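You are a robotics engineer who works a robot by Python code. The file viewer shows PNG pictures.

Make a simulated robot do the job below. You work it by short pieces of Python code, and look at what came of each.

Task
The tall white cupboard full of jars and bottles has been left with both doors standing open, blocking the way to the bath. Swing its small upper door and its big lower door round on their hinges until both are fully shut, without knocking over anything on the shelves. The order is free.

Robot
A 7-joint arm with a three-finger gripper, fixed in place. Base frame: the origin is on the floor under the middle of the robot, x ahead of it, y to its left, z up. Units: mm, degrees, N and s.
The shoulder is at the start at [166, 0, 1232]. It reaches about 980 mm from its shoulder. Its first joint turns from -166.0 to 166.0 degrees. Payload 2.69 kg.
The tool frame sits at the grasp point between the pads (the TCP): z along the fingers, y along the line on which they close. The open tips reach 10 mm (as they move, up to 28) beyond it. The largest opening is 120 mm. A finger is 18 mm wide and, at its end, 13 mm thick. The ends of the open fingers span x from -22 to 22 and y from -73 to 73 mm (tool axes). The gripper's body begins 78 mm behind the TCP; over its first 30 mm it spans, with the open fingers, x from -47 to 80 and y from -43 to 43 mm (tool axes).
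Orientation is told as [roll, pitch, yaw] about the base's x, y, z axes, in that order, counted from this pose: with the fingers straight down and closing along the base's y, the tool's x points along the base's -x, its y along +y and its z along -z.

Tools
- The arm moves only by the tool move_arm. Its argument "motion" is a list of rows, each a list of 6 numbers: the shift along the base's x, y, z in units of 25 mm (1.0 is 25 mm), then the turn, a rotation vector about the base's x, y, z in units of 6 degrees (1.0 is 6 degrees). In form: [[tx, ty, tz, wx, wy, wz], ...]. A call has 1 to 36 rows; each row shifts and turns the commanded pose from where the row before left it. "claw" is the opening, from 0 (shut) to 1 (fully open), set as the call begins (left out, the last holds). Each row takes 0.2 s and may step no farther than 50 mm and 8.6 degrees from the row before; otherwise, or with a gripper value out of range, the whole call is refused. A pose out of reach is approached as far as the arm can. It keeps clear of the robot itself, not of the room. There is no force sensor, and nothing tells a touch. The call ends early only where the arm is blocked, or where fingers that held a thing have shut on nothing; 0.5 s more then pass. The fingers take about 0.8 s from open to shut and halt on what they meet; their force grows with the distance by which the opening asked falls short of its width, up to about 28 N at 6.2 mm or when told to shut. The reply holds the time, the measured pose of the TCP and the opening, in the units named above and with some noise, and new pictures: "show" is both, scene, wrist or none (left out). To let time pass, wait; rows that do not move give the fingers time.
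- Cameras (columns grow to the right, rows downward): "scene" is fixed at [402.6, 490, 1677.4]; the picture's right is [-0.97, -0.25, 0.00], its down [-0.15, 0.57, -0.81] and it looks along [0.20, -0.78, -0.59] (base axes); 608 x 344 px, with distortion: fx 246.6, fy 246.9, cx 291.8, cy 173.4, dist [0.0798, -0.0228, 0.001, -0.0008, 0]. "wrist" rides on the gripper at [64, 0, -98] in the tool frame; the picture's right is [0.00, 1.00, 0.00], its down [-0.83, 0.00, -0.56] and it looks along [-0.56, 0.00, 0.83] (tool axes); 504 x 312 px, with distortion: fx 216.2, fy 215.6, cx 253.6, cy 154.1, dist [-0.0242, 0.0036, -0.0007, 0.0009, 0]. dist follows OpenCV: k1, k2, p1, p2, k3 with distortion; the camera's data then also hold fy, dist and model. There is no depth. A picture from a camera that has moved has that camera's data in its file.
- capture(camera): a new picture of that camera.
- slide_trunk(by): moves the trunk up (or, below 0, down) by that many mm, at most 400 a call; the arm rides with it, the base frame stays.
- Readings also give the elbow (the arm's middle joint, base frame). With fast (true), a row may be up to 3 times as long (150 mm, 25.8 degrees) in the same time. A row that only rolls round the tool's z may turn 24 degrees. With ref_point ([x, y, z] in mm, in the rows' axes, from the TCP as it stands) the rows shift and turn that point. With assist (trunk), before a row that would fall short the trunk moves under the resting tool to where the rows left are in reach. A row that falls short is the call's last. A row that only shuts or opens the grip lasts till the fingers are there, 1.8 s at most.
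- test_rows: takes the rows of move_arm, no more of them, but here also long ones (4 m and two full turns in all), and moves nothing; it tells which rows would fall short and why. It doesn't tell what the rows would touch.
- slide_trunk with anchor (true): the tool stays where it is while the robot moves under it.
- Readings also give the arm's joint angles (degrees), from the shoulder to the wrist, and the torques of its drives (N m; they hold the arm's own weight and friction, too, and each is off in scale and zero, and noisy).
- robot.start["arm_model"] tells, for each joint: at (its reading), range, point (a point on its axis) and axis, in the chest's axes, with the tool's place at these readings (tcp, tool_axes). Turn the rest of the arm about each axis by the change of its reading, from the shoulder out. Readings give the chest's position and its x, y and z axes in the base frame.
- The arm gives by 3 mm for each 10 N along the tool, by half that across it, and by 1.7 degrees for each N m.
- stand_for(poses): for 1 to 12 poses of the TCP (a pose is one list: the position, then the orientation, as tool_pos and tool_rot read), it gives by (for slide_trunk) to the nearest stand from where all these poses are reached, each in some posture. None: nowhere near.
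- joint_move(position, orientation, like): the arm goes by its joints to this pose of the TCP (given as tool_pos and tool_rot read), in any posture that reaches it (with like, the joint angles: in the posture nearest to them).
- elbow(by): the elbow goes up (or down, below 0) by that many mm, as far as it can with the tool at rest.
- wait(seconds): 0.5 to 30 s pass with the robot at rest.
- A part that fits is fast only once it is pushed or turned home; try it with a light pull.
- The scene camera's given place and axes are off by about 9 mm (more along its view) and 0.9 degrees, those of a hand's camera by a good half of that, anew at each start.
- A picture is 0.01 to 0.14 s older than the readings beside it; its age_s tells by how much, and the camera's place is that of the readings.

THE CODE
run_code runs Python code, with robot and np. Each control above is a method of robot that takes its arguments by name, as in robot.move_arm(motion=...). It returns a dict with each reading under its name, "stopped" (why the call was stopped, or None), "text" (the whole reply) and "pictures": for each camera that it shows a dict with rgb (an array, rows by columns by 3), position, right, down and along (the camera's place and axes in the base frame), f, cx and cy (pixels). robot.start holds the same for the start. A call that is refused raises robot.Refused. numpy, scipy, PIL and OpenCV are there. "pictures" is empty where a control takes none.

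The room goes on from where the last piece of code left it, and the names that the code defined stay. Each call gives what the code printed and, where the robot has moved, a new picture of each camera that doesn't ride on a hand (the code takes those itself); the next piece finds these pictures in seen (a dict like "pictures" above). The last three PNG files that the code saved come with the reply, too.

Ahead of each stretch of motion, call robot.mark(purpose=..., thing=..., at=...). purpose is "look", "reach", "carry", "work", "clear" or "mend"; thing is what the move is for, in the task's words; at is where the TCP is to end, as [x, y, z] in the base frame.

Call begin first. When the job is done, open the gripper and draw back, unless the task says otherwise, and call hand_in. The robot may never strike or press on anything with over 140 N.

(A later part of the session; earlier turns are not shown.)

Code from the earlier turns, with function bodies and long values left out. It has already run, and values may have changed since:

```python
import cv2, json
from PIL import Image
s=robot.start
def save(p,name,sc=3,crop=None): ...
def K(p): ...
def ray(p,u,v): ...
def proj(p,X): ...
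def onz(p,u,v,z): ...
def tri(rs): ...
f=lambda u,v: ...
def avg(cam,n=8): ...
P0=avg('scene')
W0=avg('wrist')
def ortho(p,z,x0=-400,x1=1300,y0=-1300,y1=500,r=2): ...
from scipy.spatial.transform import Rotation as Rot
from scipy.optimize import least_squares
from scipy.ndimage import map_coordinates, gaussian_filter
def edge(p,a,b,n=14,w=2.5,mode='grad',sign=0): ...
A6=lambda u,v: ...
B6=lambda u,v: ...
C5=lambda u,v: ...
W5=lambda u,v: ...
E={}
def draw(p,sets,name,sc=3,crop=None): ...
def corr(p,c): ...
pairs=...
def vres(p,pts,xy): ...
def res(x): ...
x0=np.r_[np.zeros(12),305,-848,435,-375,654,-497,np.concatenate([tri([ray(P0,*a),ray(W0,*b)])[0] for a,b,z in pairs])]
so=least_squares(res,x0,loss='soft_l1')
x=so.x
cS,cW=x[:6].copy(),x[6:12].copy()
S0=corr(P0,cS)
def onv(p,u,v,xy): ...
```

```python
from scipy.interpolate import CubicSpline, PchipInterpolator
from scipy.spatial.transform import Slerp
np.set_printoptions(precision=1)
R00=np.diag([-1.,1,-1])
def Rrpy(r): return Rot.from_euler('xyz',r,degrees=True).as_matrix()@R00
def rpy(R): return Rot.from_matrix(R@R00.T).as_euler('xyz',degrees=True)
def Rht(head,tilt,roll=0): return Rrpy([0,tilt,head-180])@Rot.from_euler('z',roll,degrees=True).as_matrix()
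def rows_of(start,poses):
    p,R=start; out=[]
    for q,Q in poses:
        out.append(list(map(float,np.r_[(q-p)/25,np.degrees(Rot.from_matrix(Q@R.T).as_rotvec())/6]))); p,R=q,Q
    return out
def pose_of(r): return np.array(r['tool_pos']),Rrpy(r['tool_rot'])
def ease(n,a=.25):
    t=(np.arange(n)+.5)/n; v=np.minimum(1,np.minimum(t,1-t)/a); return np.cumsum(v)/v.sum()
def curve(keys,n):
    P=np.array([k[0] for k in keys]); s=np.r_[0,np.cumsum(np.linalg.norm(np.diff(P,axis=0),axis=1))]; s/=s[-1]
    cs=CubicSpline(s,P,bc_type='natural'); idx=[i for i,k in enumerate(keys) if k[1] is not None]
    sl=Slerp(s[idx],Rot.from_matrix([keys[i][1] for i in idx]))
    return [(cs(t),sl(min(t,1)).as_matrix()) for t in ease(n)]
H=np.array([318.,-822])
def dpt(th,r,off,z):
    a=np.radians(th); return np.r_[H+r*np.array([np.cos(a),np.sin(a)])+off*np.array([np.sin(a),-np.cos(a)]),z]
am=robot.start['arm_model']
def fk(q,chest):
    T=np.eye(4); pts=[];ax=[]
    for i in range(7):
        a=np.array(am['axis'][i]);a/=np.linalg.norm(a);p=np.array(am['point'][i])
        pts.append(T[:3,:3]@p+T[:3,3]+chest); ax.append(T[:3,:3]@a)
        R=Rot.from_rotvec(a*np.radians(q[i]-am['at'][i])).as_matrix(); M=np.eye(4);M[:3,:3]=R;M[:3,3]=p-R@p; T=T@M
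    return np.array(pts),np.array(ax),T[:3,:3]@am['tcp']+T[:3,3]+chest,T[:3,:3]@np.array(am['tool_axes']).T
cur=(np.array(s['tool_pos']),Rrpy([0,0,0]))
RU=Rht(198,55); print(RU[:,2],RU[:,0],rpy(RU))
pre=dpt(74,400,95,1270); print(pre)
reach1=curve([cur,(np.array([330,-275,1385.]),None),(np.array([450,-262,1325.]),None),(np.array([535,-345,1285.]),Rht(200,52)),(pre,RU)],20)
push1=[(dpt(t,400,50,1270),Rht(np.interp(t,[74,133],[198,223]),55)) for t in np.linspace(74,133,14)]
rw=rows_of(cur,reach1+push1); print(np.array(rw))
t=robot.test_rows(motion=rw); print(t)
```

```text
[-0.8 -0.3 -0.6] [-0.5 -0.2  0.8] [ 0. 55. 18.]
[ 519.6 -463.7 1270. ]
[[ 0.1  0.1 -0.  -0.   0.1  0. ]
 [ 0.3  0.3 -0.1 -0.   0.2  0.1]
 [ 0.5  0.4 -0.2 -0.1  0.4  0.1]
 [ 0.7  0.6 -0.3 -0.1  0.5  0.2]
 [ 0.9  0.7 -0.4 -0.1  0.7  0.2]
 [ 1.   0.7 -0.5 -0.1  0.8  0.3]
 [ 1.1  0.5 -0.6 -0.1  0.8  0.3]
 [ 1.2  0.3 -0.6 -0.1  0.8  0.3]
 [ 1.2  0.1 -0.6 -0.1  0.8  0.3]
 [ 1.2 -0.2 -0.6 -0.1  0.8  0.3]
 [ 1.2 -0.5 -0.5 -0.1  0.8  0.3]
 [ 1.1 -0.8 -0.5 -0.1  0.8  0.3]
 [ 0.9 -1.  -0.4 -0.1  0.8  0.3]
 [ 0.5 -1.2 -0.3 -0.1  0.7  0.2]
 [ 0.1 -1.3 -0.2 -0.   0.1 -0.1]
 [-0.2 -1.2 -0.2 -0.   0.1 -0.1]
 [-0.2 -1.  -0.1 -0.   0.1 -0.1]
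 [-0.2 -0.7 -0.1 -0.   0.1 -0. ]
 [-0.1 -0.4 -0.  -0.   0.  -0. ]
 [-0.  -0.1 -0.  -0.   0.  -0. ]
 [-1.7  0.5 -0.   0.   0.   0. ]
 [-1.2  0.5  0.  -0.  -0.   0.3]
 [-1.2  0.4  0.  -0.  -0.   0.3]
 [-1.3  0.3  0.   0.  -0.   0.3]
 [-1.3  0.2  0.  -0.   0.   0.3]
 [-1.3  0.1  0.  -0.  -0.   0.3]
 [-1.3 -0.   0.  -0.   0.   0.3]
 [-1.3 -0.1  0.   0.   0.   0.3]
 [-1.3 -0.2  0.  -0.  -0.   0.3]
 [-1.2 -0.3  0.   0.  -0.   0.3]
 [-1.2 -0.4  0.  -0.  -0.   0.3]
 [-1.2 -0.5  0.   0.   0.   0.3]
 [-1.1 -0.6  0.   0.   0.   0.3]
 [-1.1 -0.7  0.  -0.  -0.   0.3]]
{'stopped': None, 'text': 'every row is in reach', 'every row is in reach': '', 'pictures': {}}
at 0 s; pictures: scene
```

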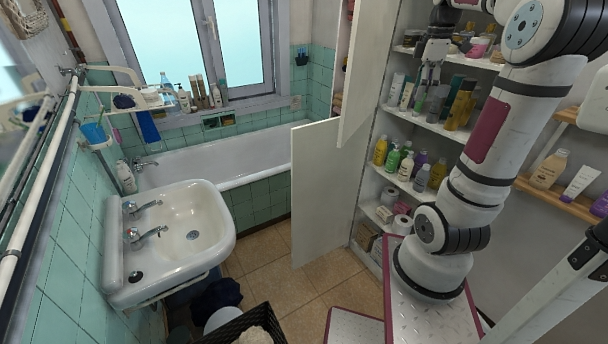

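```python
def ik(q,p,R,chest):
    q=np.array(q,float)
    for _ in range(60):
        pts,ax,t,Rt=fk(q,chest); e=np.r_[(p-t)/300,Rot.from_matrix(R@Rt.T).as_rotvec()]
        if np.linalg.norm(e)<1e-4:break
        J=np.r_[np.cross(ax,t-pts).T/300,ax.T]
        q+=np.degrees(J.T@np.linalg.solve(J@J.T+1e-3*np.eye(6),e))*.7
    return q
def ddoor(X,th,z0,z1,W=470):
    a=np.radians(th); d=X[:,:2]-H; r=d@[np.cos(a),np.sin(a)]; o=d@[np.sin(a),-np.cos(a)]
    return np.sqrt((r-np.clip(r,0,W))**2+(o-np.clip(o,0,18))**2+(X[:,2]-np.clip(X[:,2],z0,z1))**2)
def clear(q,chest,th,z0,z1):
    pts,ax,t,R=fk(q,chest); L=lambda a,b:np.linspace(a,b,20)
    body=np.array([[x,y,z] for x in(-47,20,85) for y in(-43,0,43) for z in(-78,-115)])@R.T+t
    fing=np.array([[x,y*k,z] for x in(-22,22) for k in(-1,1) for y,z in((13,28),(25,0),(45,-25),(40,-60))])@R.T+t
    return np.array([ddoor(L(pts[1],pts[3]),th,z0,z1).min()-70,ddoor(L(pts[3],pts[5]),th,z0,z1).min()-65,ddoor(L(pts[5],t-110*R[:,2]),th,z0,z1).min()-50,ddoor(body,th,z0,z1).min(),ddoor(fing,th,z0,z1).min()])
chest=np.array(s['chest position'])
pre=dpt(74,405,100,1275)
reach1=curve([cur,(np.array([325,-268,1385.]),None),(np.array([450,-258,1325.]),None),(np.array([540,-345,1290.]),Rht(200,50)),(pre,RU)],18)
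q=s['joint angles']
for p,R in reach1:
    q=ik(q,p,R,chest); print(p,q,clear(q,chest,74,1183,2100),fk(q,chest)[0][3])
for (p,R),t in zip(push1,np.linspace(74,133,14)):
    q=ik(q,p,R,chest); print(p,q,clear(q,chest,t,1183,2100))
```

```text
[ 241.3 -343.9 1427. ] [ 66.4  -5.2 -10.   95.5  -1.4  89.6 -76.5] [393.5 138.5 153.5 147.4 171.6] [ 161.8   -5.2 1626.3]
[ 249.3 -334.8 1423. ] [ 65.3  -6.1  -8.4  97.2  -3.   89.1 -74.4] [394.3 127.4 142.4 139.1 165.4] [ 160.1    1.2 1626.3]
[ 262.9 -319.8 1416.3] [ 63.5  -7.5  -5.6  99.8  -5.5  88.6 -70.7] [394.3 108.9 123.9 125.  153.8] [ 157.7   10.  1626.2]
[ 282.5 -300.  1406.5] [ 61.2  -8.6  -1.5 102.8  -8.4  88.2 -65.4] [394.3  86.9 101.9 104.9 136.4] [ 156.    17.6 1625.8]
[ 309.4 -277.7 1392.9] [ 58.2  -8.5   3.9 105.5 -11.7  88.4 -58.5] [394.3  69.5  84.5  86.3 115. ] [ 158.5   18.3 1625.9]
[ 339.4 -261.  1377.6] [ 55.1  -6.3   9.1 106.7 -14.6  89.  -51.5] [394.3  66.5  81.5  83.3  99.7] [ 168.9    7.7 1626.3]
[ 372.2 -251.2 1360.9] [ 51.9  -1.9  13.7 106.1 -17.6  90.2 -44.8] [370.4  77.4  83.9  90.4  88.8] [ 189.1  -13.6 1625.6]
[ 406.9 -249.1 1344. ] [ 48.6   4.3  17.1 103.5 -21.   92.2 -39. ] [329.7  97.1  84.9  86.7  83.4] [ 219.2  -42.2 1620.7]
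[ 442.2 -255.4 1328.2] [ 45.3  11.7  19.1  98.9 -24.9  95.3 -34.9] [283.  117.7  90.4  74.6  71. ] [ 257.   -73.1 1609. ]
[ 476.7 -270.6 1314.7] [ 42.2  19.6  19.7  92.4 -29.3  99.3 -33.2] [236.8 126.5  95.4  59.3  64.9] [ 298.6 -102.1 1589.6]
[ 507.4 -293.8 1303.7] [ 39.7  27.4  19.2  84.5 -34.1 103.9 -34.3] [196.8 124.6 103.5  59.   59.9] [ 338.9 -126.6 1563.7]
[ 530.6 -322.9 1294.8] [ 38.   34.6  18.1  76.3 -39.4 108.2 -37.7] [165.8 117.1 111.8  78.9  46.1] [ 373.4 -146.4 1534.6]
[ 542.5 -356.3 1287.9] [ 37.6  40.3  16.6  69.  -44.1 111.1 -42.1] [143.  104.6 114.6  86.   44. ] [ 396.9 -163.3 1507.8]
[ 542.5 -392.5 1282.5] [ 38.7  44.4  15.1  62.9 -47.1 112.2 -46. ] [123.7  85.3 110.   77.1  42.8] [ 408.  -180.6 1486.7]
[ 536.8 -421.8 1279. ] [ 40.   47.2  13.9  58.7 -49.5 112.5 -49.3] [109.3  68.4 106.7  69.5  45.3] [ 412.8 -194.3 1471.6]
[ 530.9 -443.1 1276.8] [ 41.   49.1  13.   55.7 -51.1 112.7 -51.7] [ 99.1  55.9 106.1  69.3  45.5] [ 415.2 -204.2 1460.6]
[ 527.1 -456.  1275.4] [ 41.6  50.4  12.4  53.7 -52.1 112.8 -53.2] [ 92.8  48.4 106.5  70.2  45.3] [ 416.6 -210.3 1453.5]
[ 525.8 -460.3 1275. ] [ 41.7  50.8  12.2  53.  -52.4 112.8 -53.8] [ 90.7  45.9 106.7  70.5  45.3] [ 417.  -212.4 1451. ]
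[ 476.3 -451.3 1270. ] [ 45.6  42.7  12.9  69.5 -50.6 106.1 -48.6] [109.9  29.6  56.7  20.5   0. ]
[ 446.5 -439.9 1270. ] [ 47.5  37.2  13.5  79.7 -50.6 101.4 -46.9] [110.   37.9  58.9  22.6   0. ]
[ 415.9 -430.9 1270. ] [ 49.4  32.2  13.7  88.5 -51.2  96.9 -46.1] [113.7  48.5  61.   24.6   0. ]
[ 384.6 -424.4 1270. ] [ 51.5  27.7  13.8  96.2 -52.1  92.5 -45.9] [121.8  61.1  62.9  26.7   0. ]
[ 352.9 -420.4 1270. ] [ 53.7  23.5  13.5 103.  -53.5  88.1 -46.4] [134.3  75.6  64.6  28.7   0. ]
[ 321.  -418.9 1270. ] [ 56.   19.6  13.  109.  -55.3  83.6 -47.3] [149.6  91.3  66.2  30.8   0. ]
[ 289.1 -419.9 1270. ] [ 58.5  16.1  12.  114.2 -57.5  79.  -48.6] [167.7 108.   67.6  32.9   0. ]
[ 257.4 -423.5 1270. ] [ 61.2  13.1  10.7 118.6 -60.2  74.2 -50.2] [189.5 124.3  68.8  35.    0. ]
[ 226.1 -429.5 1270. ] [ 64.   10.5   9.1 122.1 -63.2  69.3 -52.1] [214.  139.3  69.8  37.    0. ]
[ 195.3 -438.  1270. ] [ 66.9   8.5   7.1 124.8 -66.6  64.1 -54. ] [240.3 151.7  70.6  39.1   0. ]
[ 165.3 -448.9 1270. ] [ 69.9   7.1   4.8 126.5 -70.3  58.9 -56. ] [267.4 158.   71.3  41.2   0. ]
[ 136.3 -462.2 1270. ] [ 73.    6.5   2.4 127.3 -74.1  53.5 -57.9] [294.4 159.   71.8  43.2   0. ]
[ 108.4 -477.7 1270. ] [ 76.1   6.6  -0.1 127.1 -77.9  48.2 -59.7] [320.5 159.7  72.   45.2   0. ]
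[  81.8 -495.4 1270. ] [ 79.    7.4  -2.4 126.  -81.5  42.9 -61.3] [345.3 159.9  72.1  47.2   0. ]
at 0 s; pictures: none, as the robot has not moved
```

```python
cmd=cur
def go(poses,claw=None,show='both'):
    global cmd,last
    kw={} if claw is None else {'claw':claw}
    r=robot.move_arm(motion=rows_of(cmd,poses),show=show,**kw); cmd=poses[-1]; last=r
    print(r['text']); print('stopped',r['stopped'],'err',np.array(r['tool_pos'])-cmd[0],np.degrees(Rot.from_matrix(Rrpy(r['tool_rot'])@cmd[1].T).as_rotvec()))
    return r
w1=np.array([535,-355,1280.])
reach1=curve([cur,(np.array([325,-268,1385.]),None),(np.array([448,-260,1325.]),None),(w1,Rht(204,52))],15)
robot.mark(purpose='reach',thing='small upper door',at=w1.tolist())
r=go(reach1,claw=0)
W1=avg('wrist',4); P1=avg('scene',4); save(W1,'w.png'); save(P1,'s.png')
```

```text
time: 4.0
tool_pos: [537.0, -354.0, 1281.3]
tool_rot: [0.1, 51.9, 24.2]
gripper_width: 0.1
joint angles: [37.1, 38.1, 16.3, 74.6, -46.0, 107.7, -43.1]
joint torques: [0.07, -26.83, 1.43, -5.81, -0.99, 1.05, 0.06]
elbow: [389.8, -151.3, 1517.6]
joints allow a turn about the tool's z of: [290.0, -130.0]
trunk travel left (down, up): [-528.0, 58.0]
chest position: [166.9, -0.3, 1230.7]
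chest axes: [[1.0, 0.0, -0.0004], [0.0, 1.0, 0.0004], [0.0004, -0.0004, 1.0]]
stopped None err [2.  1.  1.3] [ 0.1 -0.1  0.1]
at 4 s; pictures: scene, w.png, s.png
```

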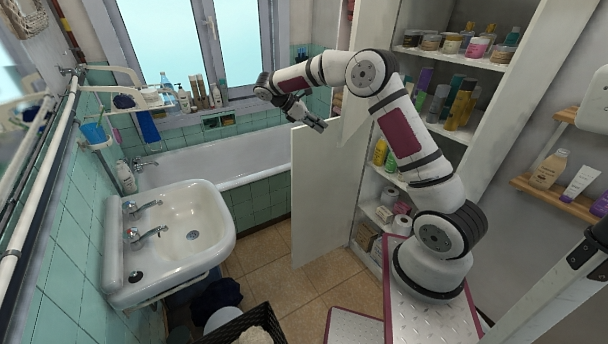

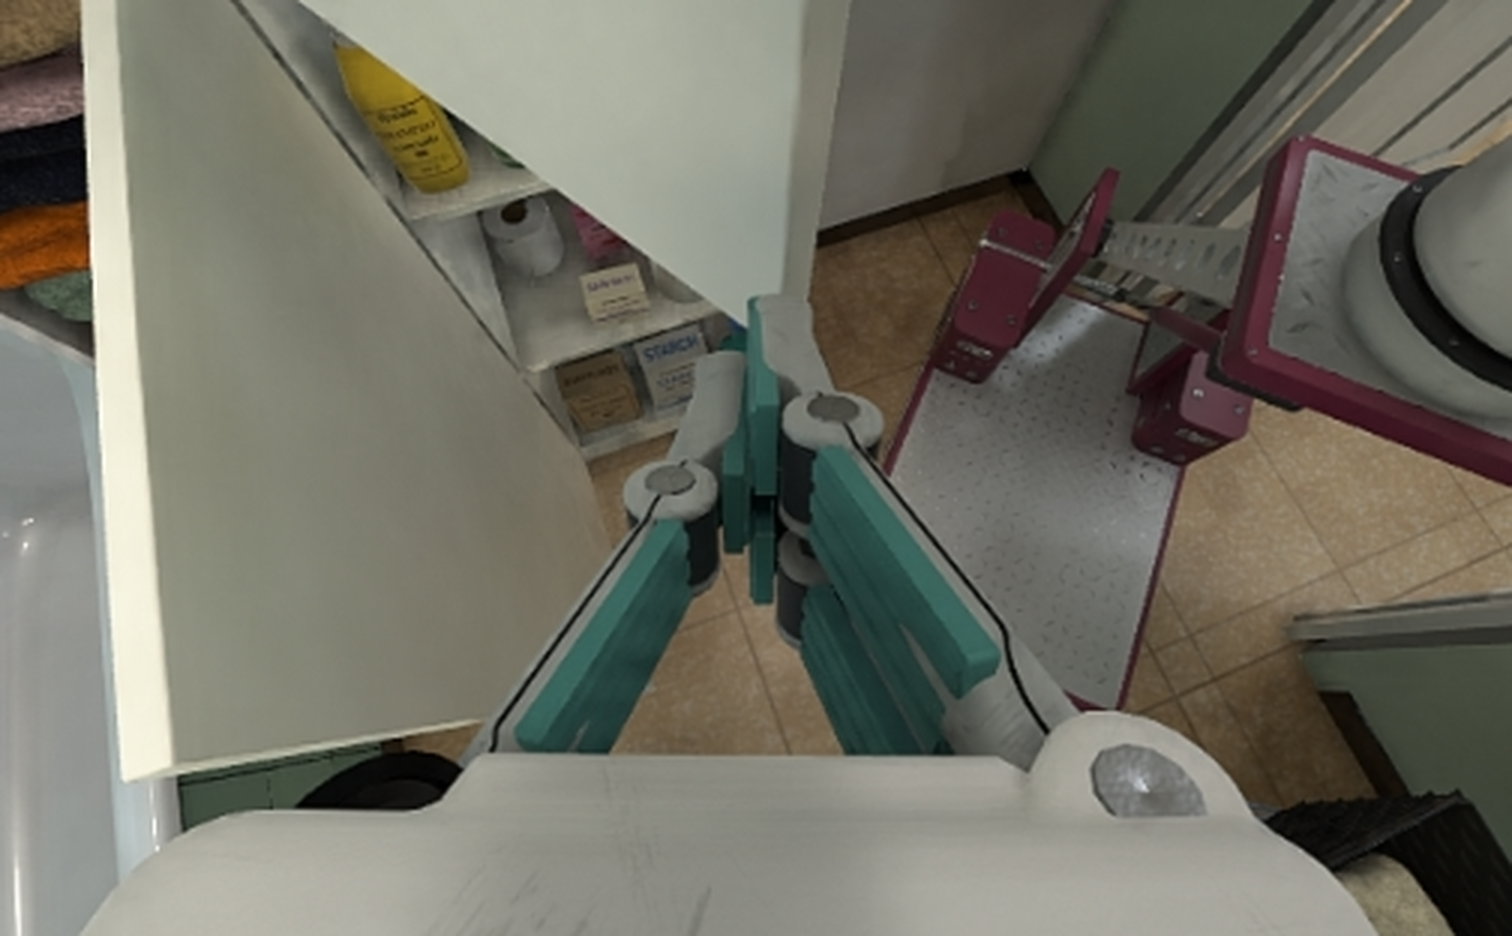

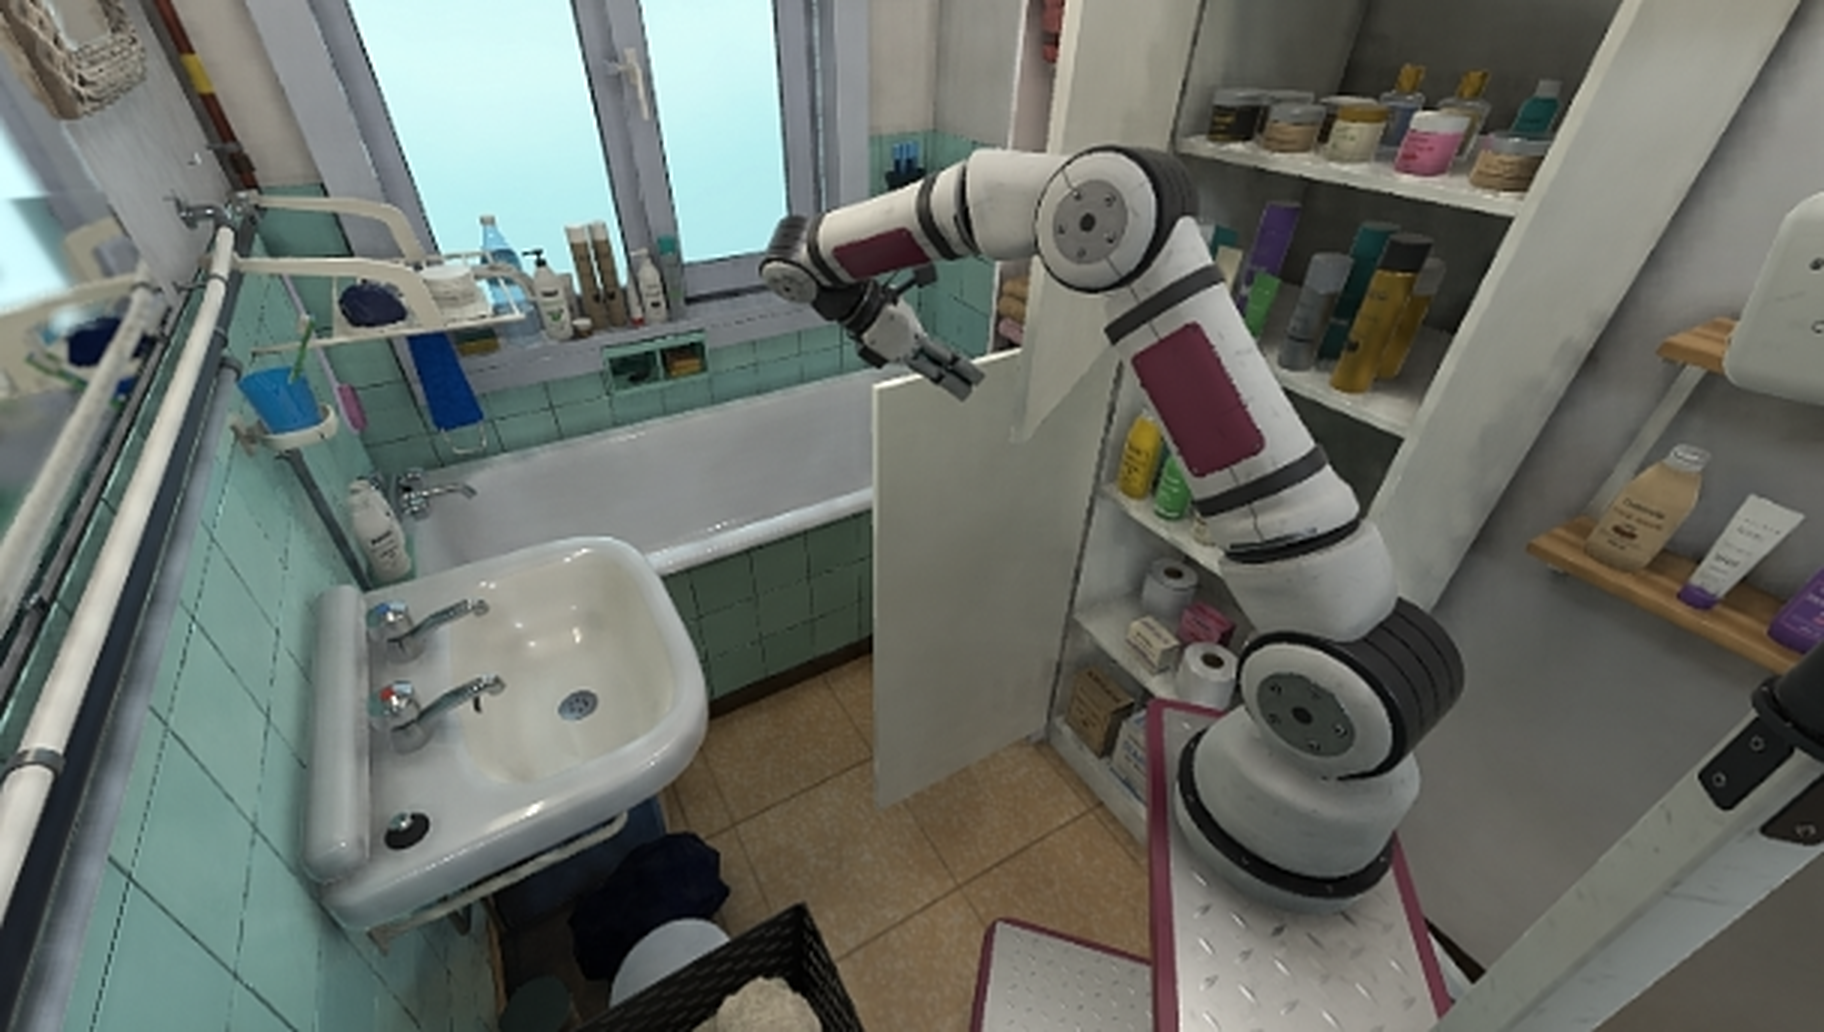

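```python
E['w1_hinge']=edge(W1,f(240,10),f(510,355),12,2,'dark')
E['w1_lowo']=edge(W1,f(81,20),f(93,310),8,2)
E['w1_lowo2']=edge(W1,f(98,450),f(120,760),8,2)
E['w1_lowi']=edge(W1,f(121,60),f(171,740),12,2)
E['w1_upb']=edge(W1,f(315,12),f(725,312),12,2)
E['w1_upi']=edge(W1,f(848,15),f(811,285),8,2)
E['s1_side']=edge(P1,f(1608,12),f(1378,485),12,2)
E['s1_sh1']=edge(P1,f(1190,153),f(1505,214),10,1.5)
draw(W1,[v for k,v in E.items() if k[:2]=='w1'],'a.png'); draw(P1,[v for k,v in E.items() if k[:2]=='s1'],'b.png',5,(350,0,608,220))
pairs2=[ # (scene, W0, W1, z)
 (C5(697,628),W5(1208,320),f(739,609),0),(C5(323,524),W5(1228,688),None,0),(C5(921,499),W5(965,62),None,0),
 (C5(568,500),W5(1155,490),None,None),(A6(425,887),W5(1197,856),None,None),(B6(528,452),W5(700,230),f(526,368),None),(A6(139,781),None,f(175,771),None)]
def lres(p,pts,P,t):
    r=[]
    for u,v in pts:
        o,d=ray(p,u,v); n=np.cross(np.array(P)-o,t); n/=np.linalg.norm(n); r.append(d@n*p['f'])
    return np.array(r)
def res2(x):
    S=corr(P0,x[:6]);W=corr(W0,x[6:12]);V=corr(W1,x[6:12]); r=[x[:3]/[5,5,8],x[3:6]/.55,x[6:9]/[3,3,5],x[9:12]/.33]
    h,up,lo=x[12:14],x[14:16],x[16:18]
    r+=[vres(S,E['s_hinge'],h)/2,vres(W,E['w_hinge'],h)/5,vres(V,E['w1_hinge'],h)/3,vres(S,E['s_up'],up),vres(W,E['w_up'],up),vres(V,E['w1_upi'],up),vres(W,E['w_low'],lo)]
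    for c,k in((W,'w_hinge'),(V,'w1_hinge'),(S,'s_hinge')):
        v=vres(c,E[k],h); r.append(v-v.mean())
    for k in('s_win1','s_win2','s_win3'):
        o,d=ray(S,*E[k].mean(0)); v=vres(S,E[k],(o+1000*d)[:2]); r.append((v-v.mean())/.3)
    for i,(a,b,c,z) in enumerate(pairs2):
        X=x[18+3*i:21+3*i]
        for cam,uv in((S,a),(W,b),(V,c)):
            if uv is not None: r.append((proj(cam,X)[0]-uv)/.6)
        if z is not None: r.append([X[2]/2])
        if i in(3,6): r.append(X[:2]-lo)
        if i==4: r.append(X[:2]-up)
    return np.concatenate(r)
x0=np.r_[x[:18],np.concatenate([tri([ray(c,*uv) for c,uv in zip((P0,W0,W1),pp[:3]) if uv is not None])[0] for pp in pairs2])]
so=least_squares(res2,x0,loss='soft_l1'); x2=so.x
np.set_printoptions(precision=2)
print(so.cost,x2[:6],x2[6:12],x2[12:18],x2[18:].reshape(-1,3),sep='\n')
print(np.sqrt(np.diag(np.linalg.inv(so.jac.T@so.jac)))[:18])
cS,cW=x2[:6].copy(),x2[6:12].copy(); S0=corr(P0,cS); V=corr(W1,cW)
for e in (x2[14:16],x2[16:18]):
    d=e-x2[12:14]; print(np.linalg.norm(d),np.degrees(np.arctan2(d[1],d[0])))
def hline(p,pts,z):
    X=np.array([onz(p,*q,z)[:2] for q in pts]); c=X.mean(0); t=np.linalg.svd(X-c)[2][0]; t*=np.sign(t[1])
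    return c,np.degrees(np.arctan2(t[1],t[0])),(c-x2[12:14])@[t[1],-t[0]]
zt=x2[38]; zb=x2[32]
print('low outer',hline(V,np.r_[E['w1_lowo'],E['w1_lowo2']],zt)); print('low inner',hline(V,E['w1_lowi'],zt)); print('up outer',hline(V,E['w1_upb'],zb))
print('shelf',hline(S0,E['s1_sh1'],1420))
F=x2[18:27].reshape(3,3); d=F[0]-F[2]; print('tile',np.degrees(np.arctan2(d[1],d[0]))); d=F[1]-F[0]; print(np.degrees(np.arctan2(d[1],d[0])))
print([ (lambda o,d:(o+d*(-490-o[1])/d[1]))(*ray(S0,*q)) for q in E['s1_side']])
```

```text
14.734260038981994
[ 2.13  3.02  3.15  0.02 -1.15 -0.76]
[-0.46  1.67 -3.87 -0.21  0.33 -0.07]
[ 324.49 -839.12  452.01 -374.35  677.73 -494.06]
[[ 471.14 -420.73   -0.14]
 [1029.79 -411.71    0.51]
 [ 185.48 -703.71   -0.28]
 [ 677.63 -494.1    88.35]
 [ 451.57 -374.64 1180.67]
 [ 308.36 -847.3   481.63]
 [ 677.85 -493.97 1170.83]]
[4.52 4.57 7.69 0.19 0.23 0.21 2.97 2.48 3.98 0.15 0.16 0.18 3.37 8.33
 2.2  3.04 3.28 4.52]
481.9548719410639 74.65701197756619
493.8045283861297 44.328935487628655
low outer (array([ 573.33, -620.67]), np.float64(44.710896965547796), np.float64(19.81912656135551))
low inner (array([ 573.4 , -597.77]), np.float64(44.73980890584646), np.float64(3.773699118360906))
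up outer (array([ 431.69, -513.73]), np.float64(74.79342549155433), np.float64(18.09781476306474))
shelf (array([  94.75, -801.79]), np.float64(135.18452624100163), np.float64(-135.44243181396763))
tile 44.73097104270138
0.924570208279443
[array([  -0.56, -490.  , 1623.77]), array([  -0.72, -490.  , 1591.52]), array([  -1.02, -490.  , 1557.42]), array([  -1.44, -490.  , 1521.27]), array([  -1.96, -490.  , 1482.8 ]), array([  -1.71, -490.  , 1442.08]), array([  -2.03, -490.  , 1398.27]), array([  -1.74, -490.  , 1351.49]), array([  -1.7, -490. , 1301. ]), array([  -2.21, -490.  , 1246.24]), array([  -2.3 , -490.  , 1187.11]), array([  -2.24, -490.  , 1122.93])]
at 4 s; pictures: a.png, b.png
```

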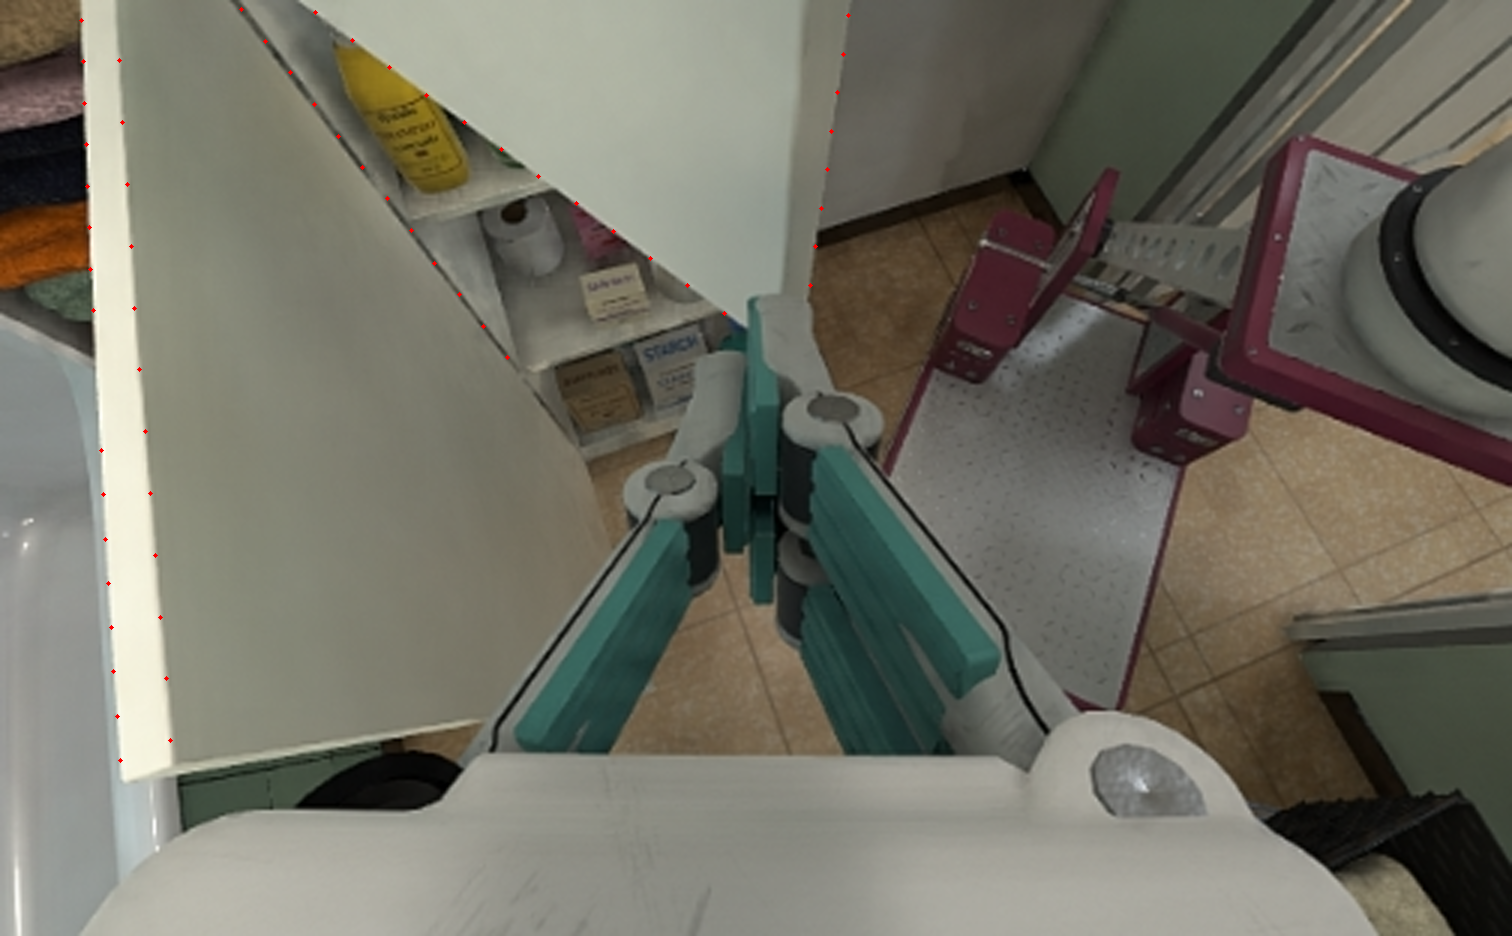

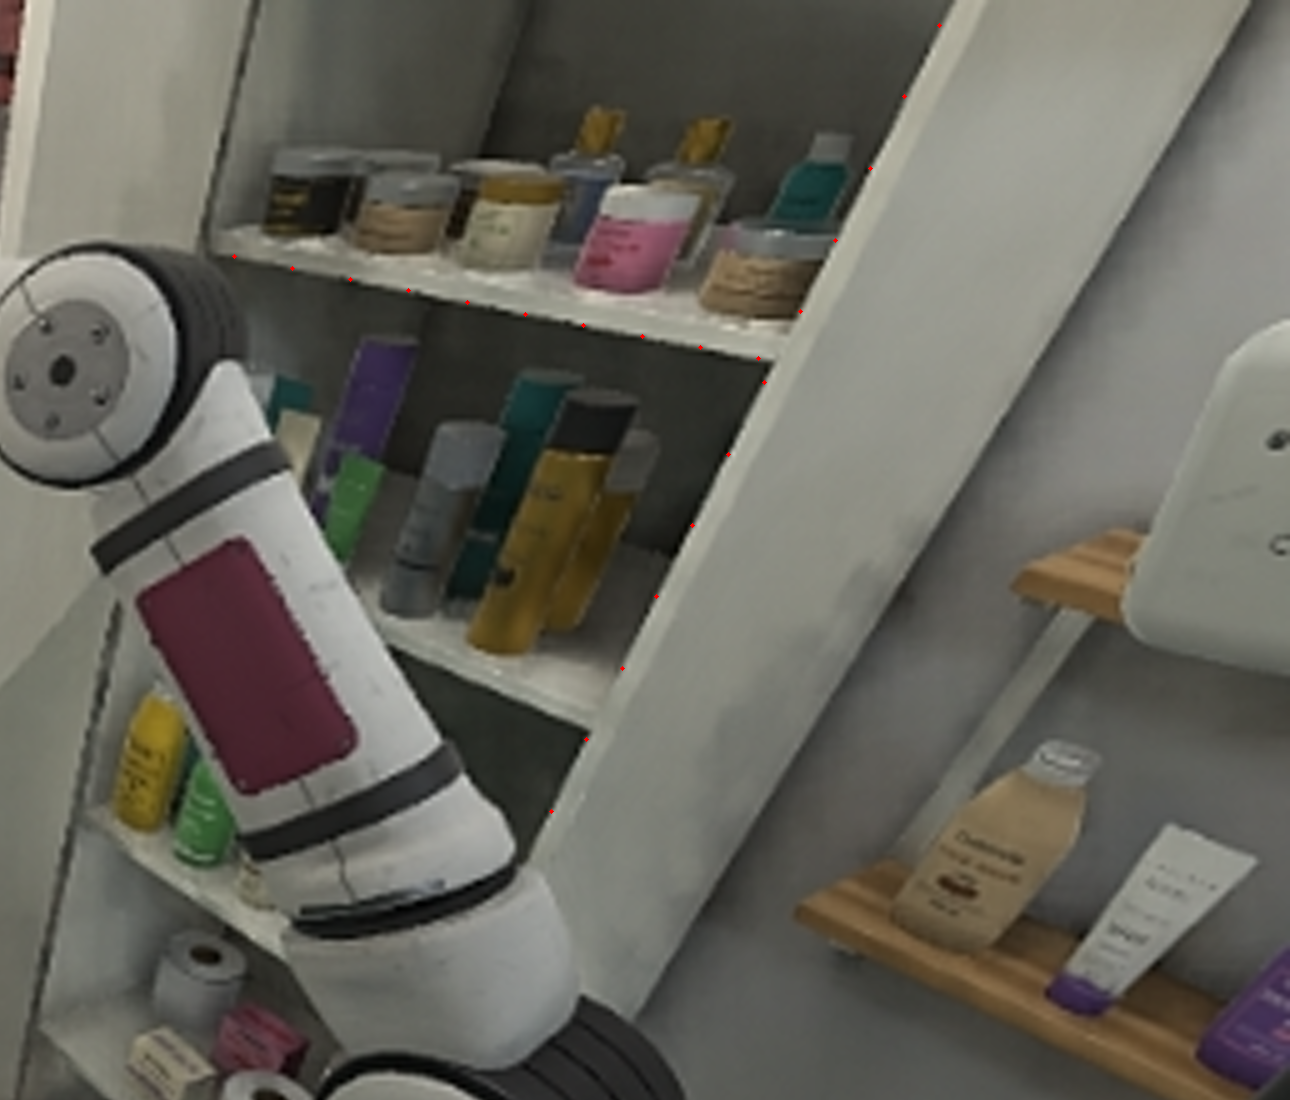

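```python
np.set_printoptions(precision=1)
H=np.array([326.,-840]); TC=134.7
c0=(dpt(74.7,432,57,1262),Rht(202,54))
app=curve([cmd,(dpt(74.7,475,70,1270),None),c0],5)
ths=74.7+(131-74.7)*ease(22,.2)
push=[(dpt(t,np.interp(t,[74.7,TC],[432,425]),np.interp(t,[74.7,85],[57,49]),1262),Rht(np.interp(t,[74.7,131],[202,224.7]),np.interp(t,[74.7,131],[54,62]))) for t in ths]
q=last['joint angles']
for (p,R),t in zip(app+push,[74.7]*5+list(ths)):
    q=ik(q,p,R,chest); print(p,q,clear(q,chest,t,1183,2100))
t=robot.test_rows(motion=rows_of(cmd,app+push)); print(t['text'])
if t['text']=='every row is in reach':
    robot.mark(purpose='reach',thing='small upper door',at=c0[0].tolist()); go(app,show='none')
    robot.mark(purpose='work',thing='small upper door',at=push[-1][0].tolist()); go(push,show='none')
    W2=avg('wrist',4); P2=avg('scene',4); save(W2,'w.png'); save(P2,'s.png')
```

```text
[ 532.2 -364.4 1277.9] [ 37.8  38.8  15.9  74.2 -46.5 107.1 -43.6] [164.1 119.2 107.2  79.8  36.5]
[ 524.4 -387.6 1272.8] [ 39.4  40.1  15.1  72.8 -47.8 106.3 -45.2] [153.8 102.5  92.7  67.3  19.3]
[ 513.9 -409.6 1268. ] [ 41.   41.1  14.3  71.9 -49.  105.3 -46.7] [144.6  85.7  78.8  48.3  13.6]
[ 500.6 -430.2 1263.7] [ 42.8  41.8  13.5  71.6 -50.  104.1 -48. ] [136.9  68.3  65.6  29.4   6.2]
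[ 495.  -438.4 1262. ] [ 43.5  42.   13.2  71.5 -50.5 103.6 -48.5] [133.9  61.3  60.9  23.8   2.8]
[ 492.1 -437.3 1262. ] [ 43.6  41.5  13.2  72.5 -50.5 103.2 -48.3] [134.   61.8  60.9  23.8   2.5]
[ 483.6 -434.1 1262. ] [ 44.1  40.   13.3  75.4 -50.5 102.  -47.7] [134.4  63.5  60.7  23.7   1.5]
[ 469.3 -429.2 1262. ] [ 44.8  37.6  13.4  79.9 -50.6 100.1 -46.8] [135.5  66.5  60.3  23.6   0. ]
[ 448.9 -423.2 1262. ] [ 45.9  34.5  13.5  85.8 -51.   97.5 -46. ] [137.9  71.3  59.8  23.4   0. ]
[ 423.  -417.1 1262. ] [ 47.3  30.8  13.5  92.5 -51.8  94.3 -45.2] [142.3  77.9  59.1  23.3   0. ]
[ 398.3 -412.7 1262. ] [ 48.6  27.6  13.3  98.3 -52.8  91.3 -44.9] [148.1  85.7  59.9  24.6   0. ]
[ 374.4 -409.7 1262. ] [ 50.   24.6  13.1 103.4 -54.1  88.4 -44.8] [155.4  94.5  61.7  27.    0. ]
[ 350.4 -408.1 1262. ] [ 51.4  21.8  12.6 108.2 -55.6  85.4 -44.8] [164.8 104.   63.4  29.3   0. ]
[ 326.3 -407.8 1262. ] [ 53.   19.2  12.  112.5 -57.4  82.5 -45.1] [174.8 113.7  65.2  31.6   0. ]
[ 302.3 -408.8 1262. ] [ 54.6  16.8  11.3 116.5 -59.5  79.5 -45.4] [186.  123.8  66.8  33.9   0. ]
[ 278.4 -411.1 1262. ] [ 56.3  14.6  10.3 120.1 -61.9  76.4 -45.8] [198.9 133.8  68.4  36.3   0. ]
[ 254.7 -414.8 1262. ] [ 58.1  12.6   9.1 123.2 -64.6  73.2 -46.3] [213.3 143.1  69.9  38.6   0. ]
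[ 231.3 -419.8 1262. ] [ 60.   10.9   7.8 126.  -67.6  70.  -46.8] [228.8 151.4  71.2  41.    0. ]
[ 208.2 -426.  1262. ] [ 62.    9.4   6.3 128.3 -71.   66.7 -47.2] [245.2 158.4  72.5  43.4   0. ]
[ 185.5 -433.6 1262. ] [ 64.2   8.3   4.6 130.1 -74.7  63.3 -47.5] [262.1 163.7  73.7  45.7   0. ]
[ 163.2 -442.4 1262. ] [ 66.4   7.6   2.8 131.4 -78.7  59.8 -47.7] [279.3 166.7  74.8  48.1   0. ]
[ 141.5 -452.4 1262. ] [ 68.6   7.2   0.8 132.3 -82.9  56.4 -47.6] [296.5 168.8  75.8  50.5   0. ]
[ 120.4 -463.5 1262. ] [ 70.9   7.2  -1.1 132.6 -87.4  52.9 -47.3] [313.3 170.6  76.6  52.8   0. ]
[ 104.1 -473.3 1262. ] [ 72.7   7.5  -2.6 132.6 -91.1  50.2 -46.9] [326.4 171.9  77.2  54.7   0. ]
[  92.8 -480.6 1262. ] [ 74.    7.9  -3.7 132.3 -93.8  48.3 -46.5] [335.4 172.8  77.6  56.1   0. ]
[  86.1 -485.2 1262. ] [ 74.8   8.1  -4.3 132.1 -95.4  47.2 -46.2] [340.8 173.3  77.9  56.9   0. ]
[  83.9 -486.8 1262. ] [ 75.1   8.2  -4.5 132.  -95.9  46.8 -46.1] [342.5 173.4  77.9  57.2   0. ]
every row is in reach
time: 5.6
tool_pos: [494.7, -439.8, 1264.4]
tool_rot: [0.5, 54.0, 22.4]
gripper_width: 0.1
joint angles: [43.0, 41.8, 12.2, 71.1, -50.0, 103.7, -49.4]
joint torques: [0.0, -28.7, 0.76, -6.19, -1.28, 1.04, 0.04]
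elbow: [382.8, -191.1, 1498.4]
joints allow a turn about the tool's z of: [290.0, -130.0]
trunk travel left (down, up): [-528.0, 58.0]
chest position: [167.0, -0.5, 1230.7]
chest axes: [[1.0, -0.0001, -0.0004], [0.0001, 1.0, 0.0006], [0.0004, -0.0006, 1.0]]
stopped None err [-0.3 -1.4  2.4] [ 0.3  0.1 -0. ]
time: 10.7
tool_pos: [84.2, -487.4, 1262.3]
tool_rot: [-0.2, 62.0, 44.1]
gripper_width: 0.1
joint angles: [71.8, 7.8, -8.0, 131.8, -95.3, 46.4, -46.7]
joint torques: [0.22, -14.44, -0.26, -5.78, -0.95, 1.2, 0.03]
elbow: [191.1, -85.6, 1613.9]
joints allow a turn about the tool's z of: [210.0, -120.0]
trunk travel left (down, up): [-528.0, 58.0]
chest position: [167.0, -0.3, 1230.3]
chest axes: [[1.0, 0.0, -0.0001], [0.0, 1.0, 0.0004], [0.0001, -0.0004, 1.0]]
stopped None err [ 0.3 -0.6  0.3] [-0.1 -0.1 -0.4]
at 11 s; pictures: scene, w.png, s.png
```

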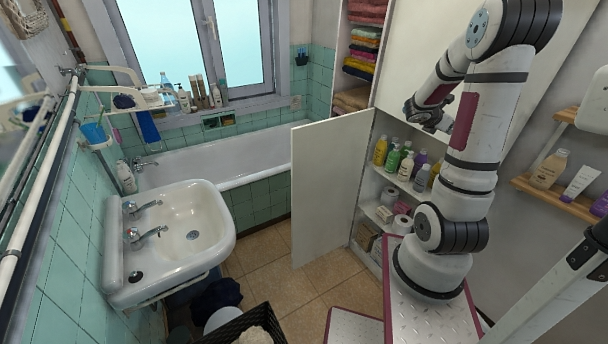

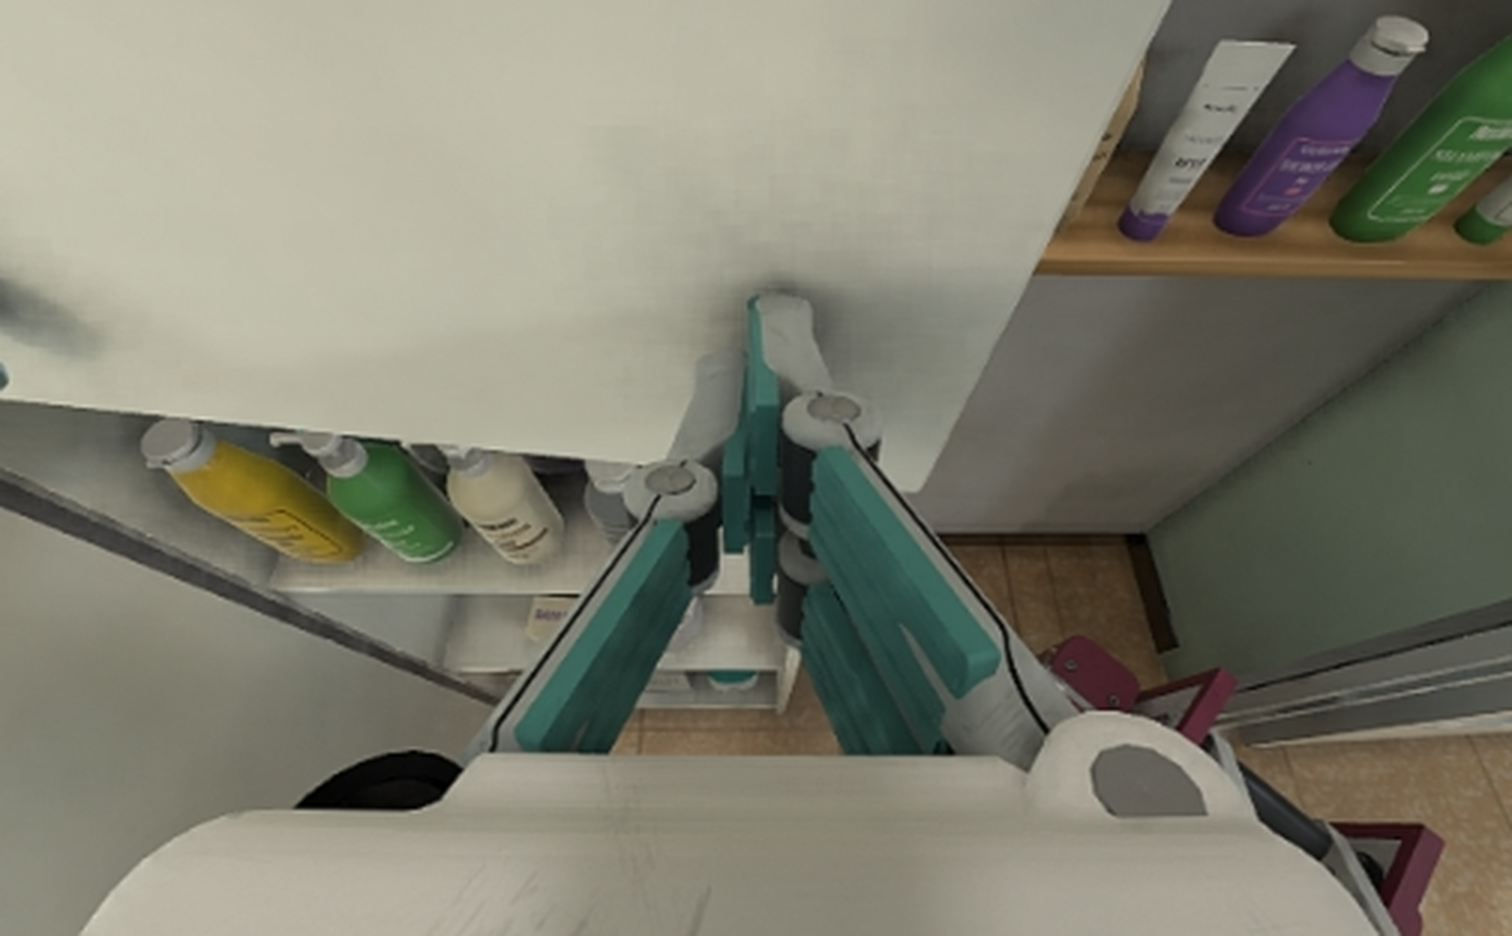

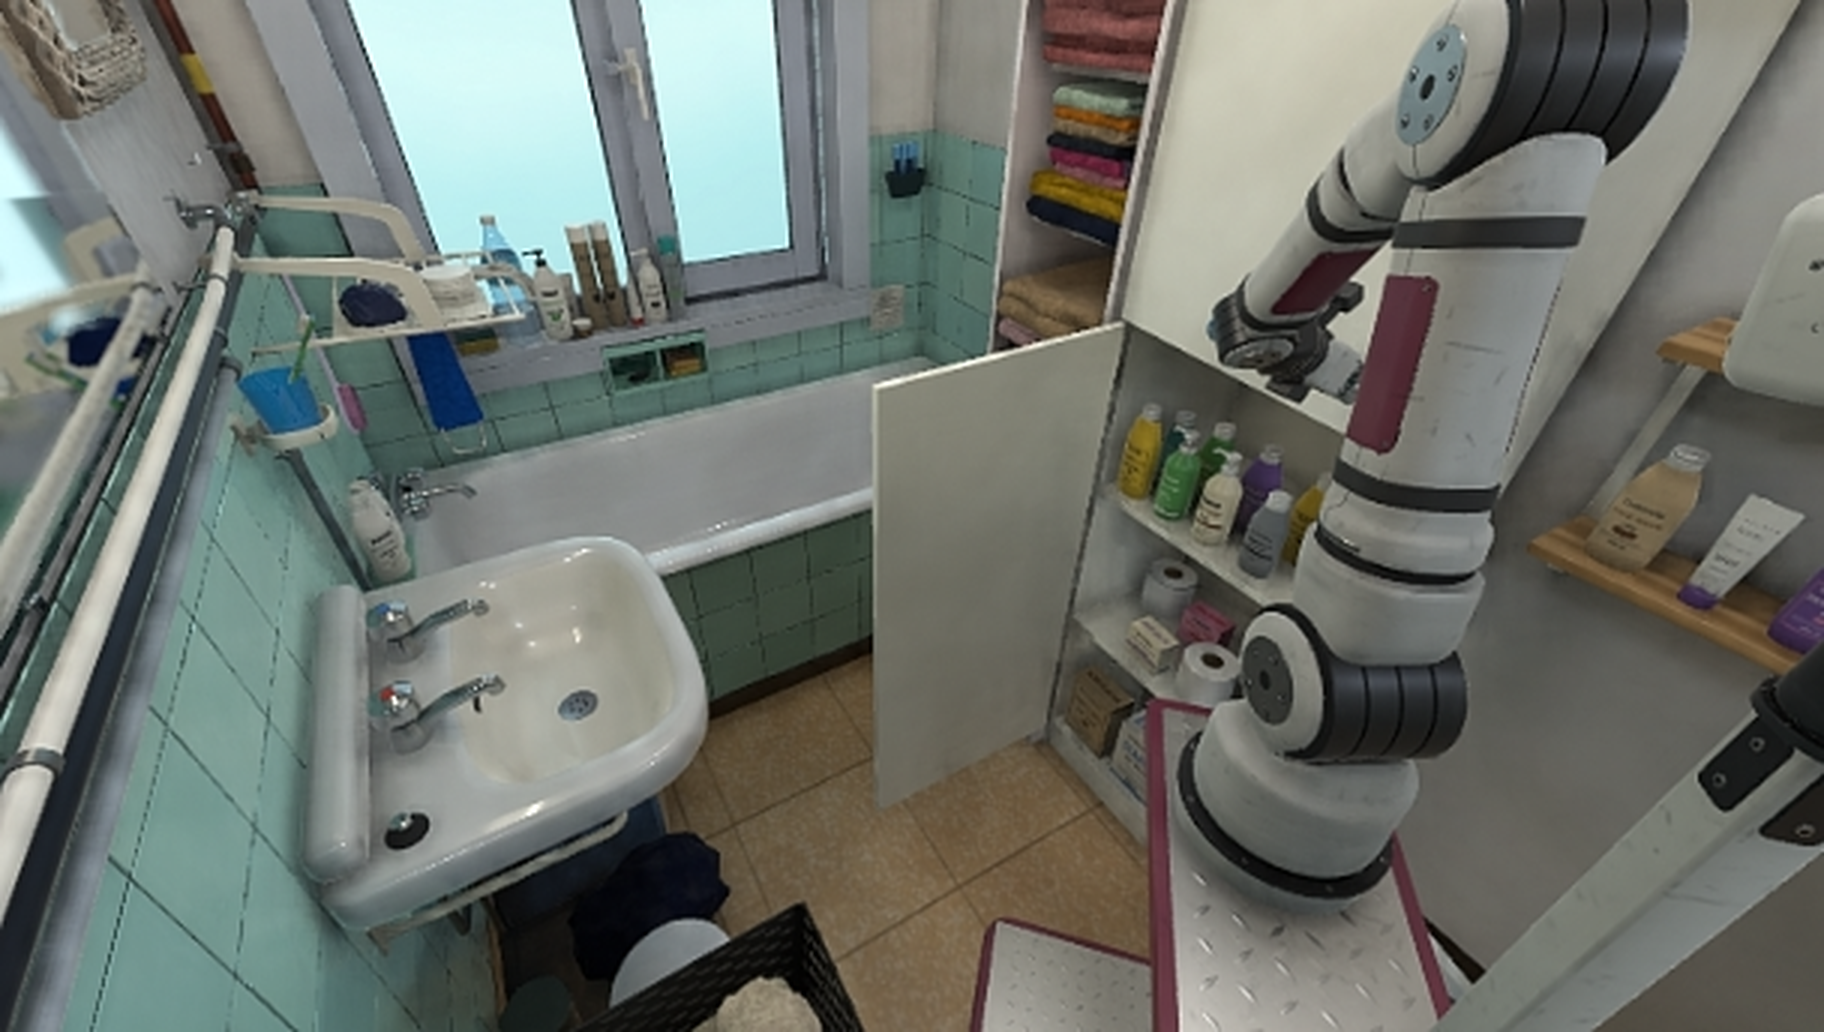

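```python
np.set_printoptions(precision=2)
V2=corr(W2,cW)
e1=edge(W2,f(15,400),f(620,463),16,2,sign=-1)
e2=edge(W2,f(310,592),f(575,596),10,1.5,sign=-1)
e3=edge(W2,f(955,534),f(1130,534),8,2,sign=-1)
e4=edge(W2,f(1050,275),f(1480,280),10,2,sign=-1)
e5=edge(W2,f(1165,10),f(930,475),10,2)
draw(W2,[e1,e2,e3,e4,e5],'a.png')
print(hline(V2,e1,1178),hline(V2,e2,820),hline(V2,e3,60),hline(V2,e4,1000),sep='\n')
def dcoord(X,th=TC):
    a=np.radians(th); d=np.array(X)[:2]-H; return np.array([d@[np.cos(a),np.sin(a)],d@[np.sin(a),-np.cos(a)],X[2]])
print('corner',dcoord(onz(V2,*f(920,492),1178)))
print('side foot',dcoord(onz(V2,*f(783,713),0)))
X,e=tri([ray(V2,*f(270,586)),ray(V,*f(411,219)),ray(corr(W0,cW),*W5(440,315))]); print('shelf corner',dcoord(X),e)
print('tcp',dcoord(last['tool_pos']))
for _ in range(3): print(robot.capture(camera='wrist')['text'])
```

```text
(array([ 154.15, -636.13]), np.float64(128.2560028638025), np.float64(-8.07216826011084))
(array([ 203.24, -757.56]), np.float64(134.551419383873), np.float64(-29.179291997442114))
(array([-685.07, -377.19]), np.float64(134.49106624003622), np.float64(-396.4525308935494))
(array([-412.91, -421.42]), np.float64(133.6190585060862), np.float64(-245.6815034985898))
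corner [ 473.12   44.39 1178.  ]
side foot [470.05 -31.11   0.  ]
shelf corner [ -2.45 -27.56 825.34] [np.float64(5.154039126742812), np.float64(1.9878604439323782), np.float64(3.9677902600050956)]
tcp [ 420.71   76.15 1262.3 ]
taken
taken
taken
at 11 s; pictures: a.png
```

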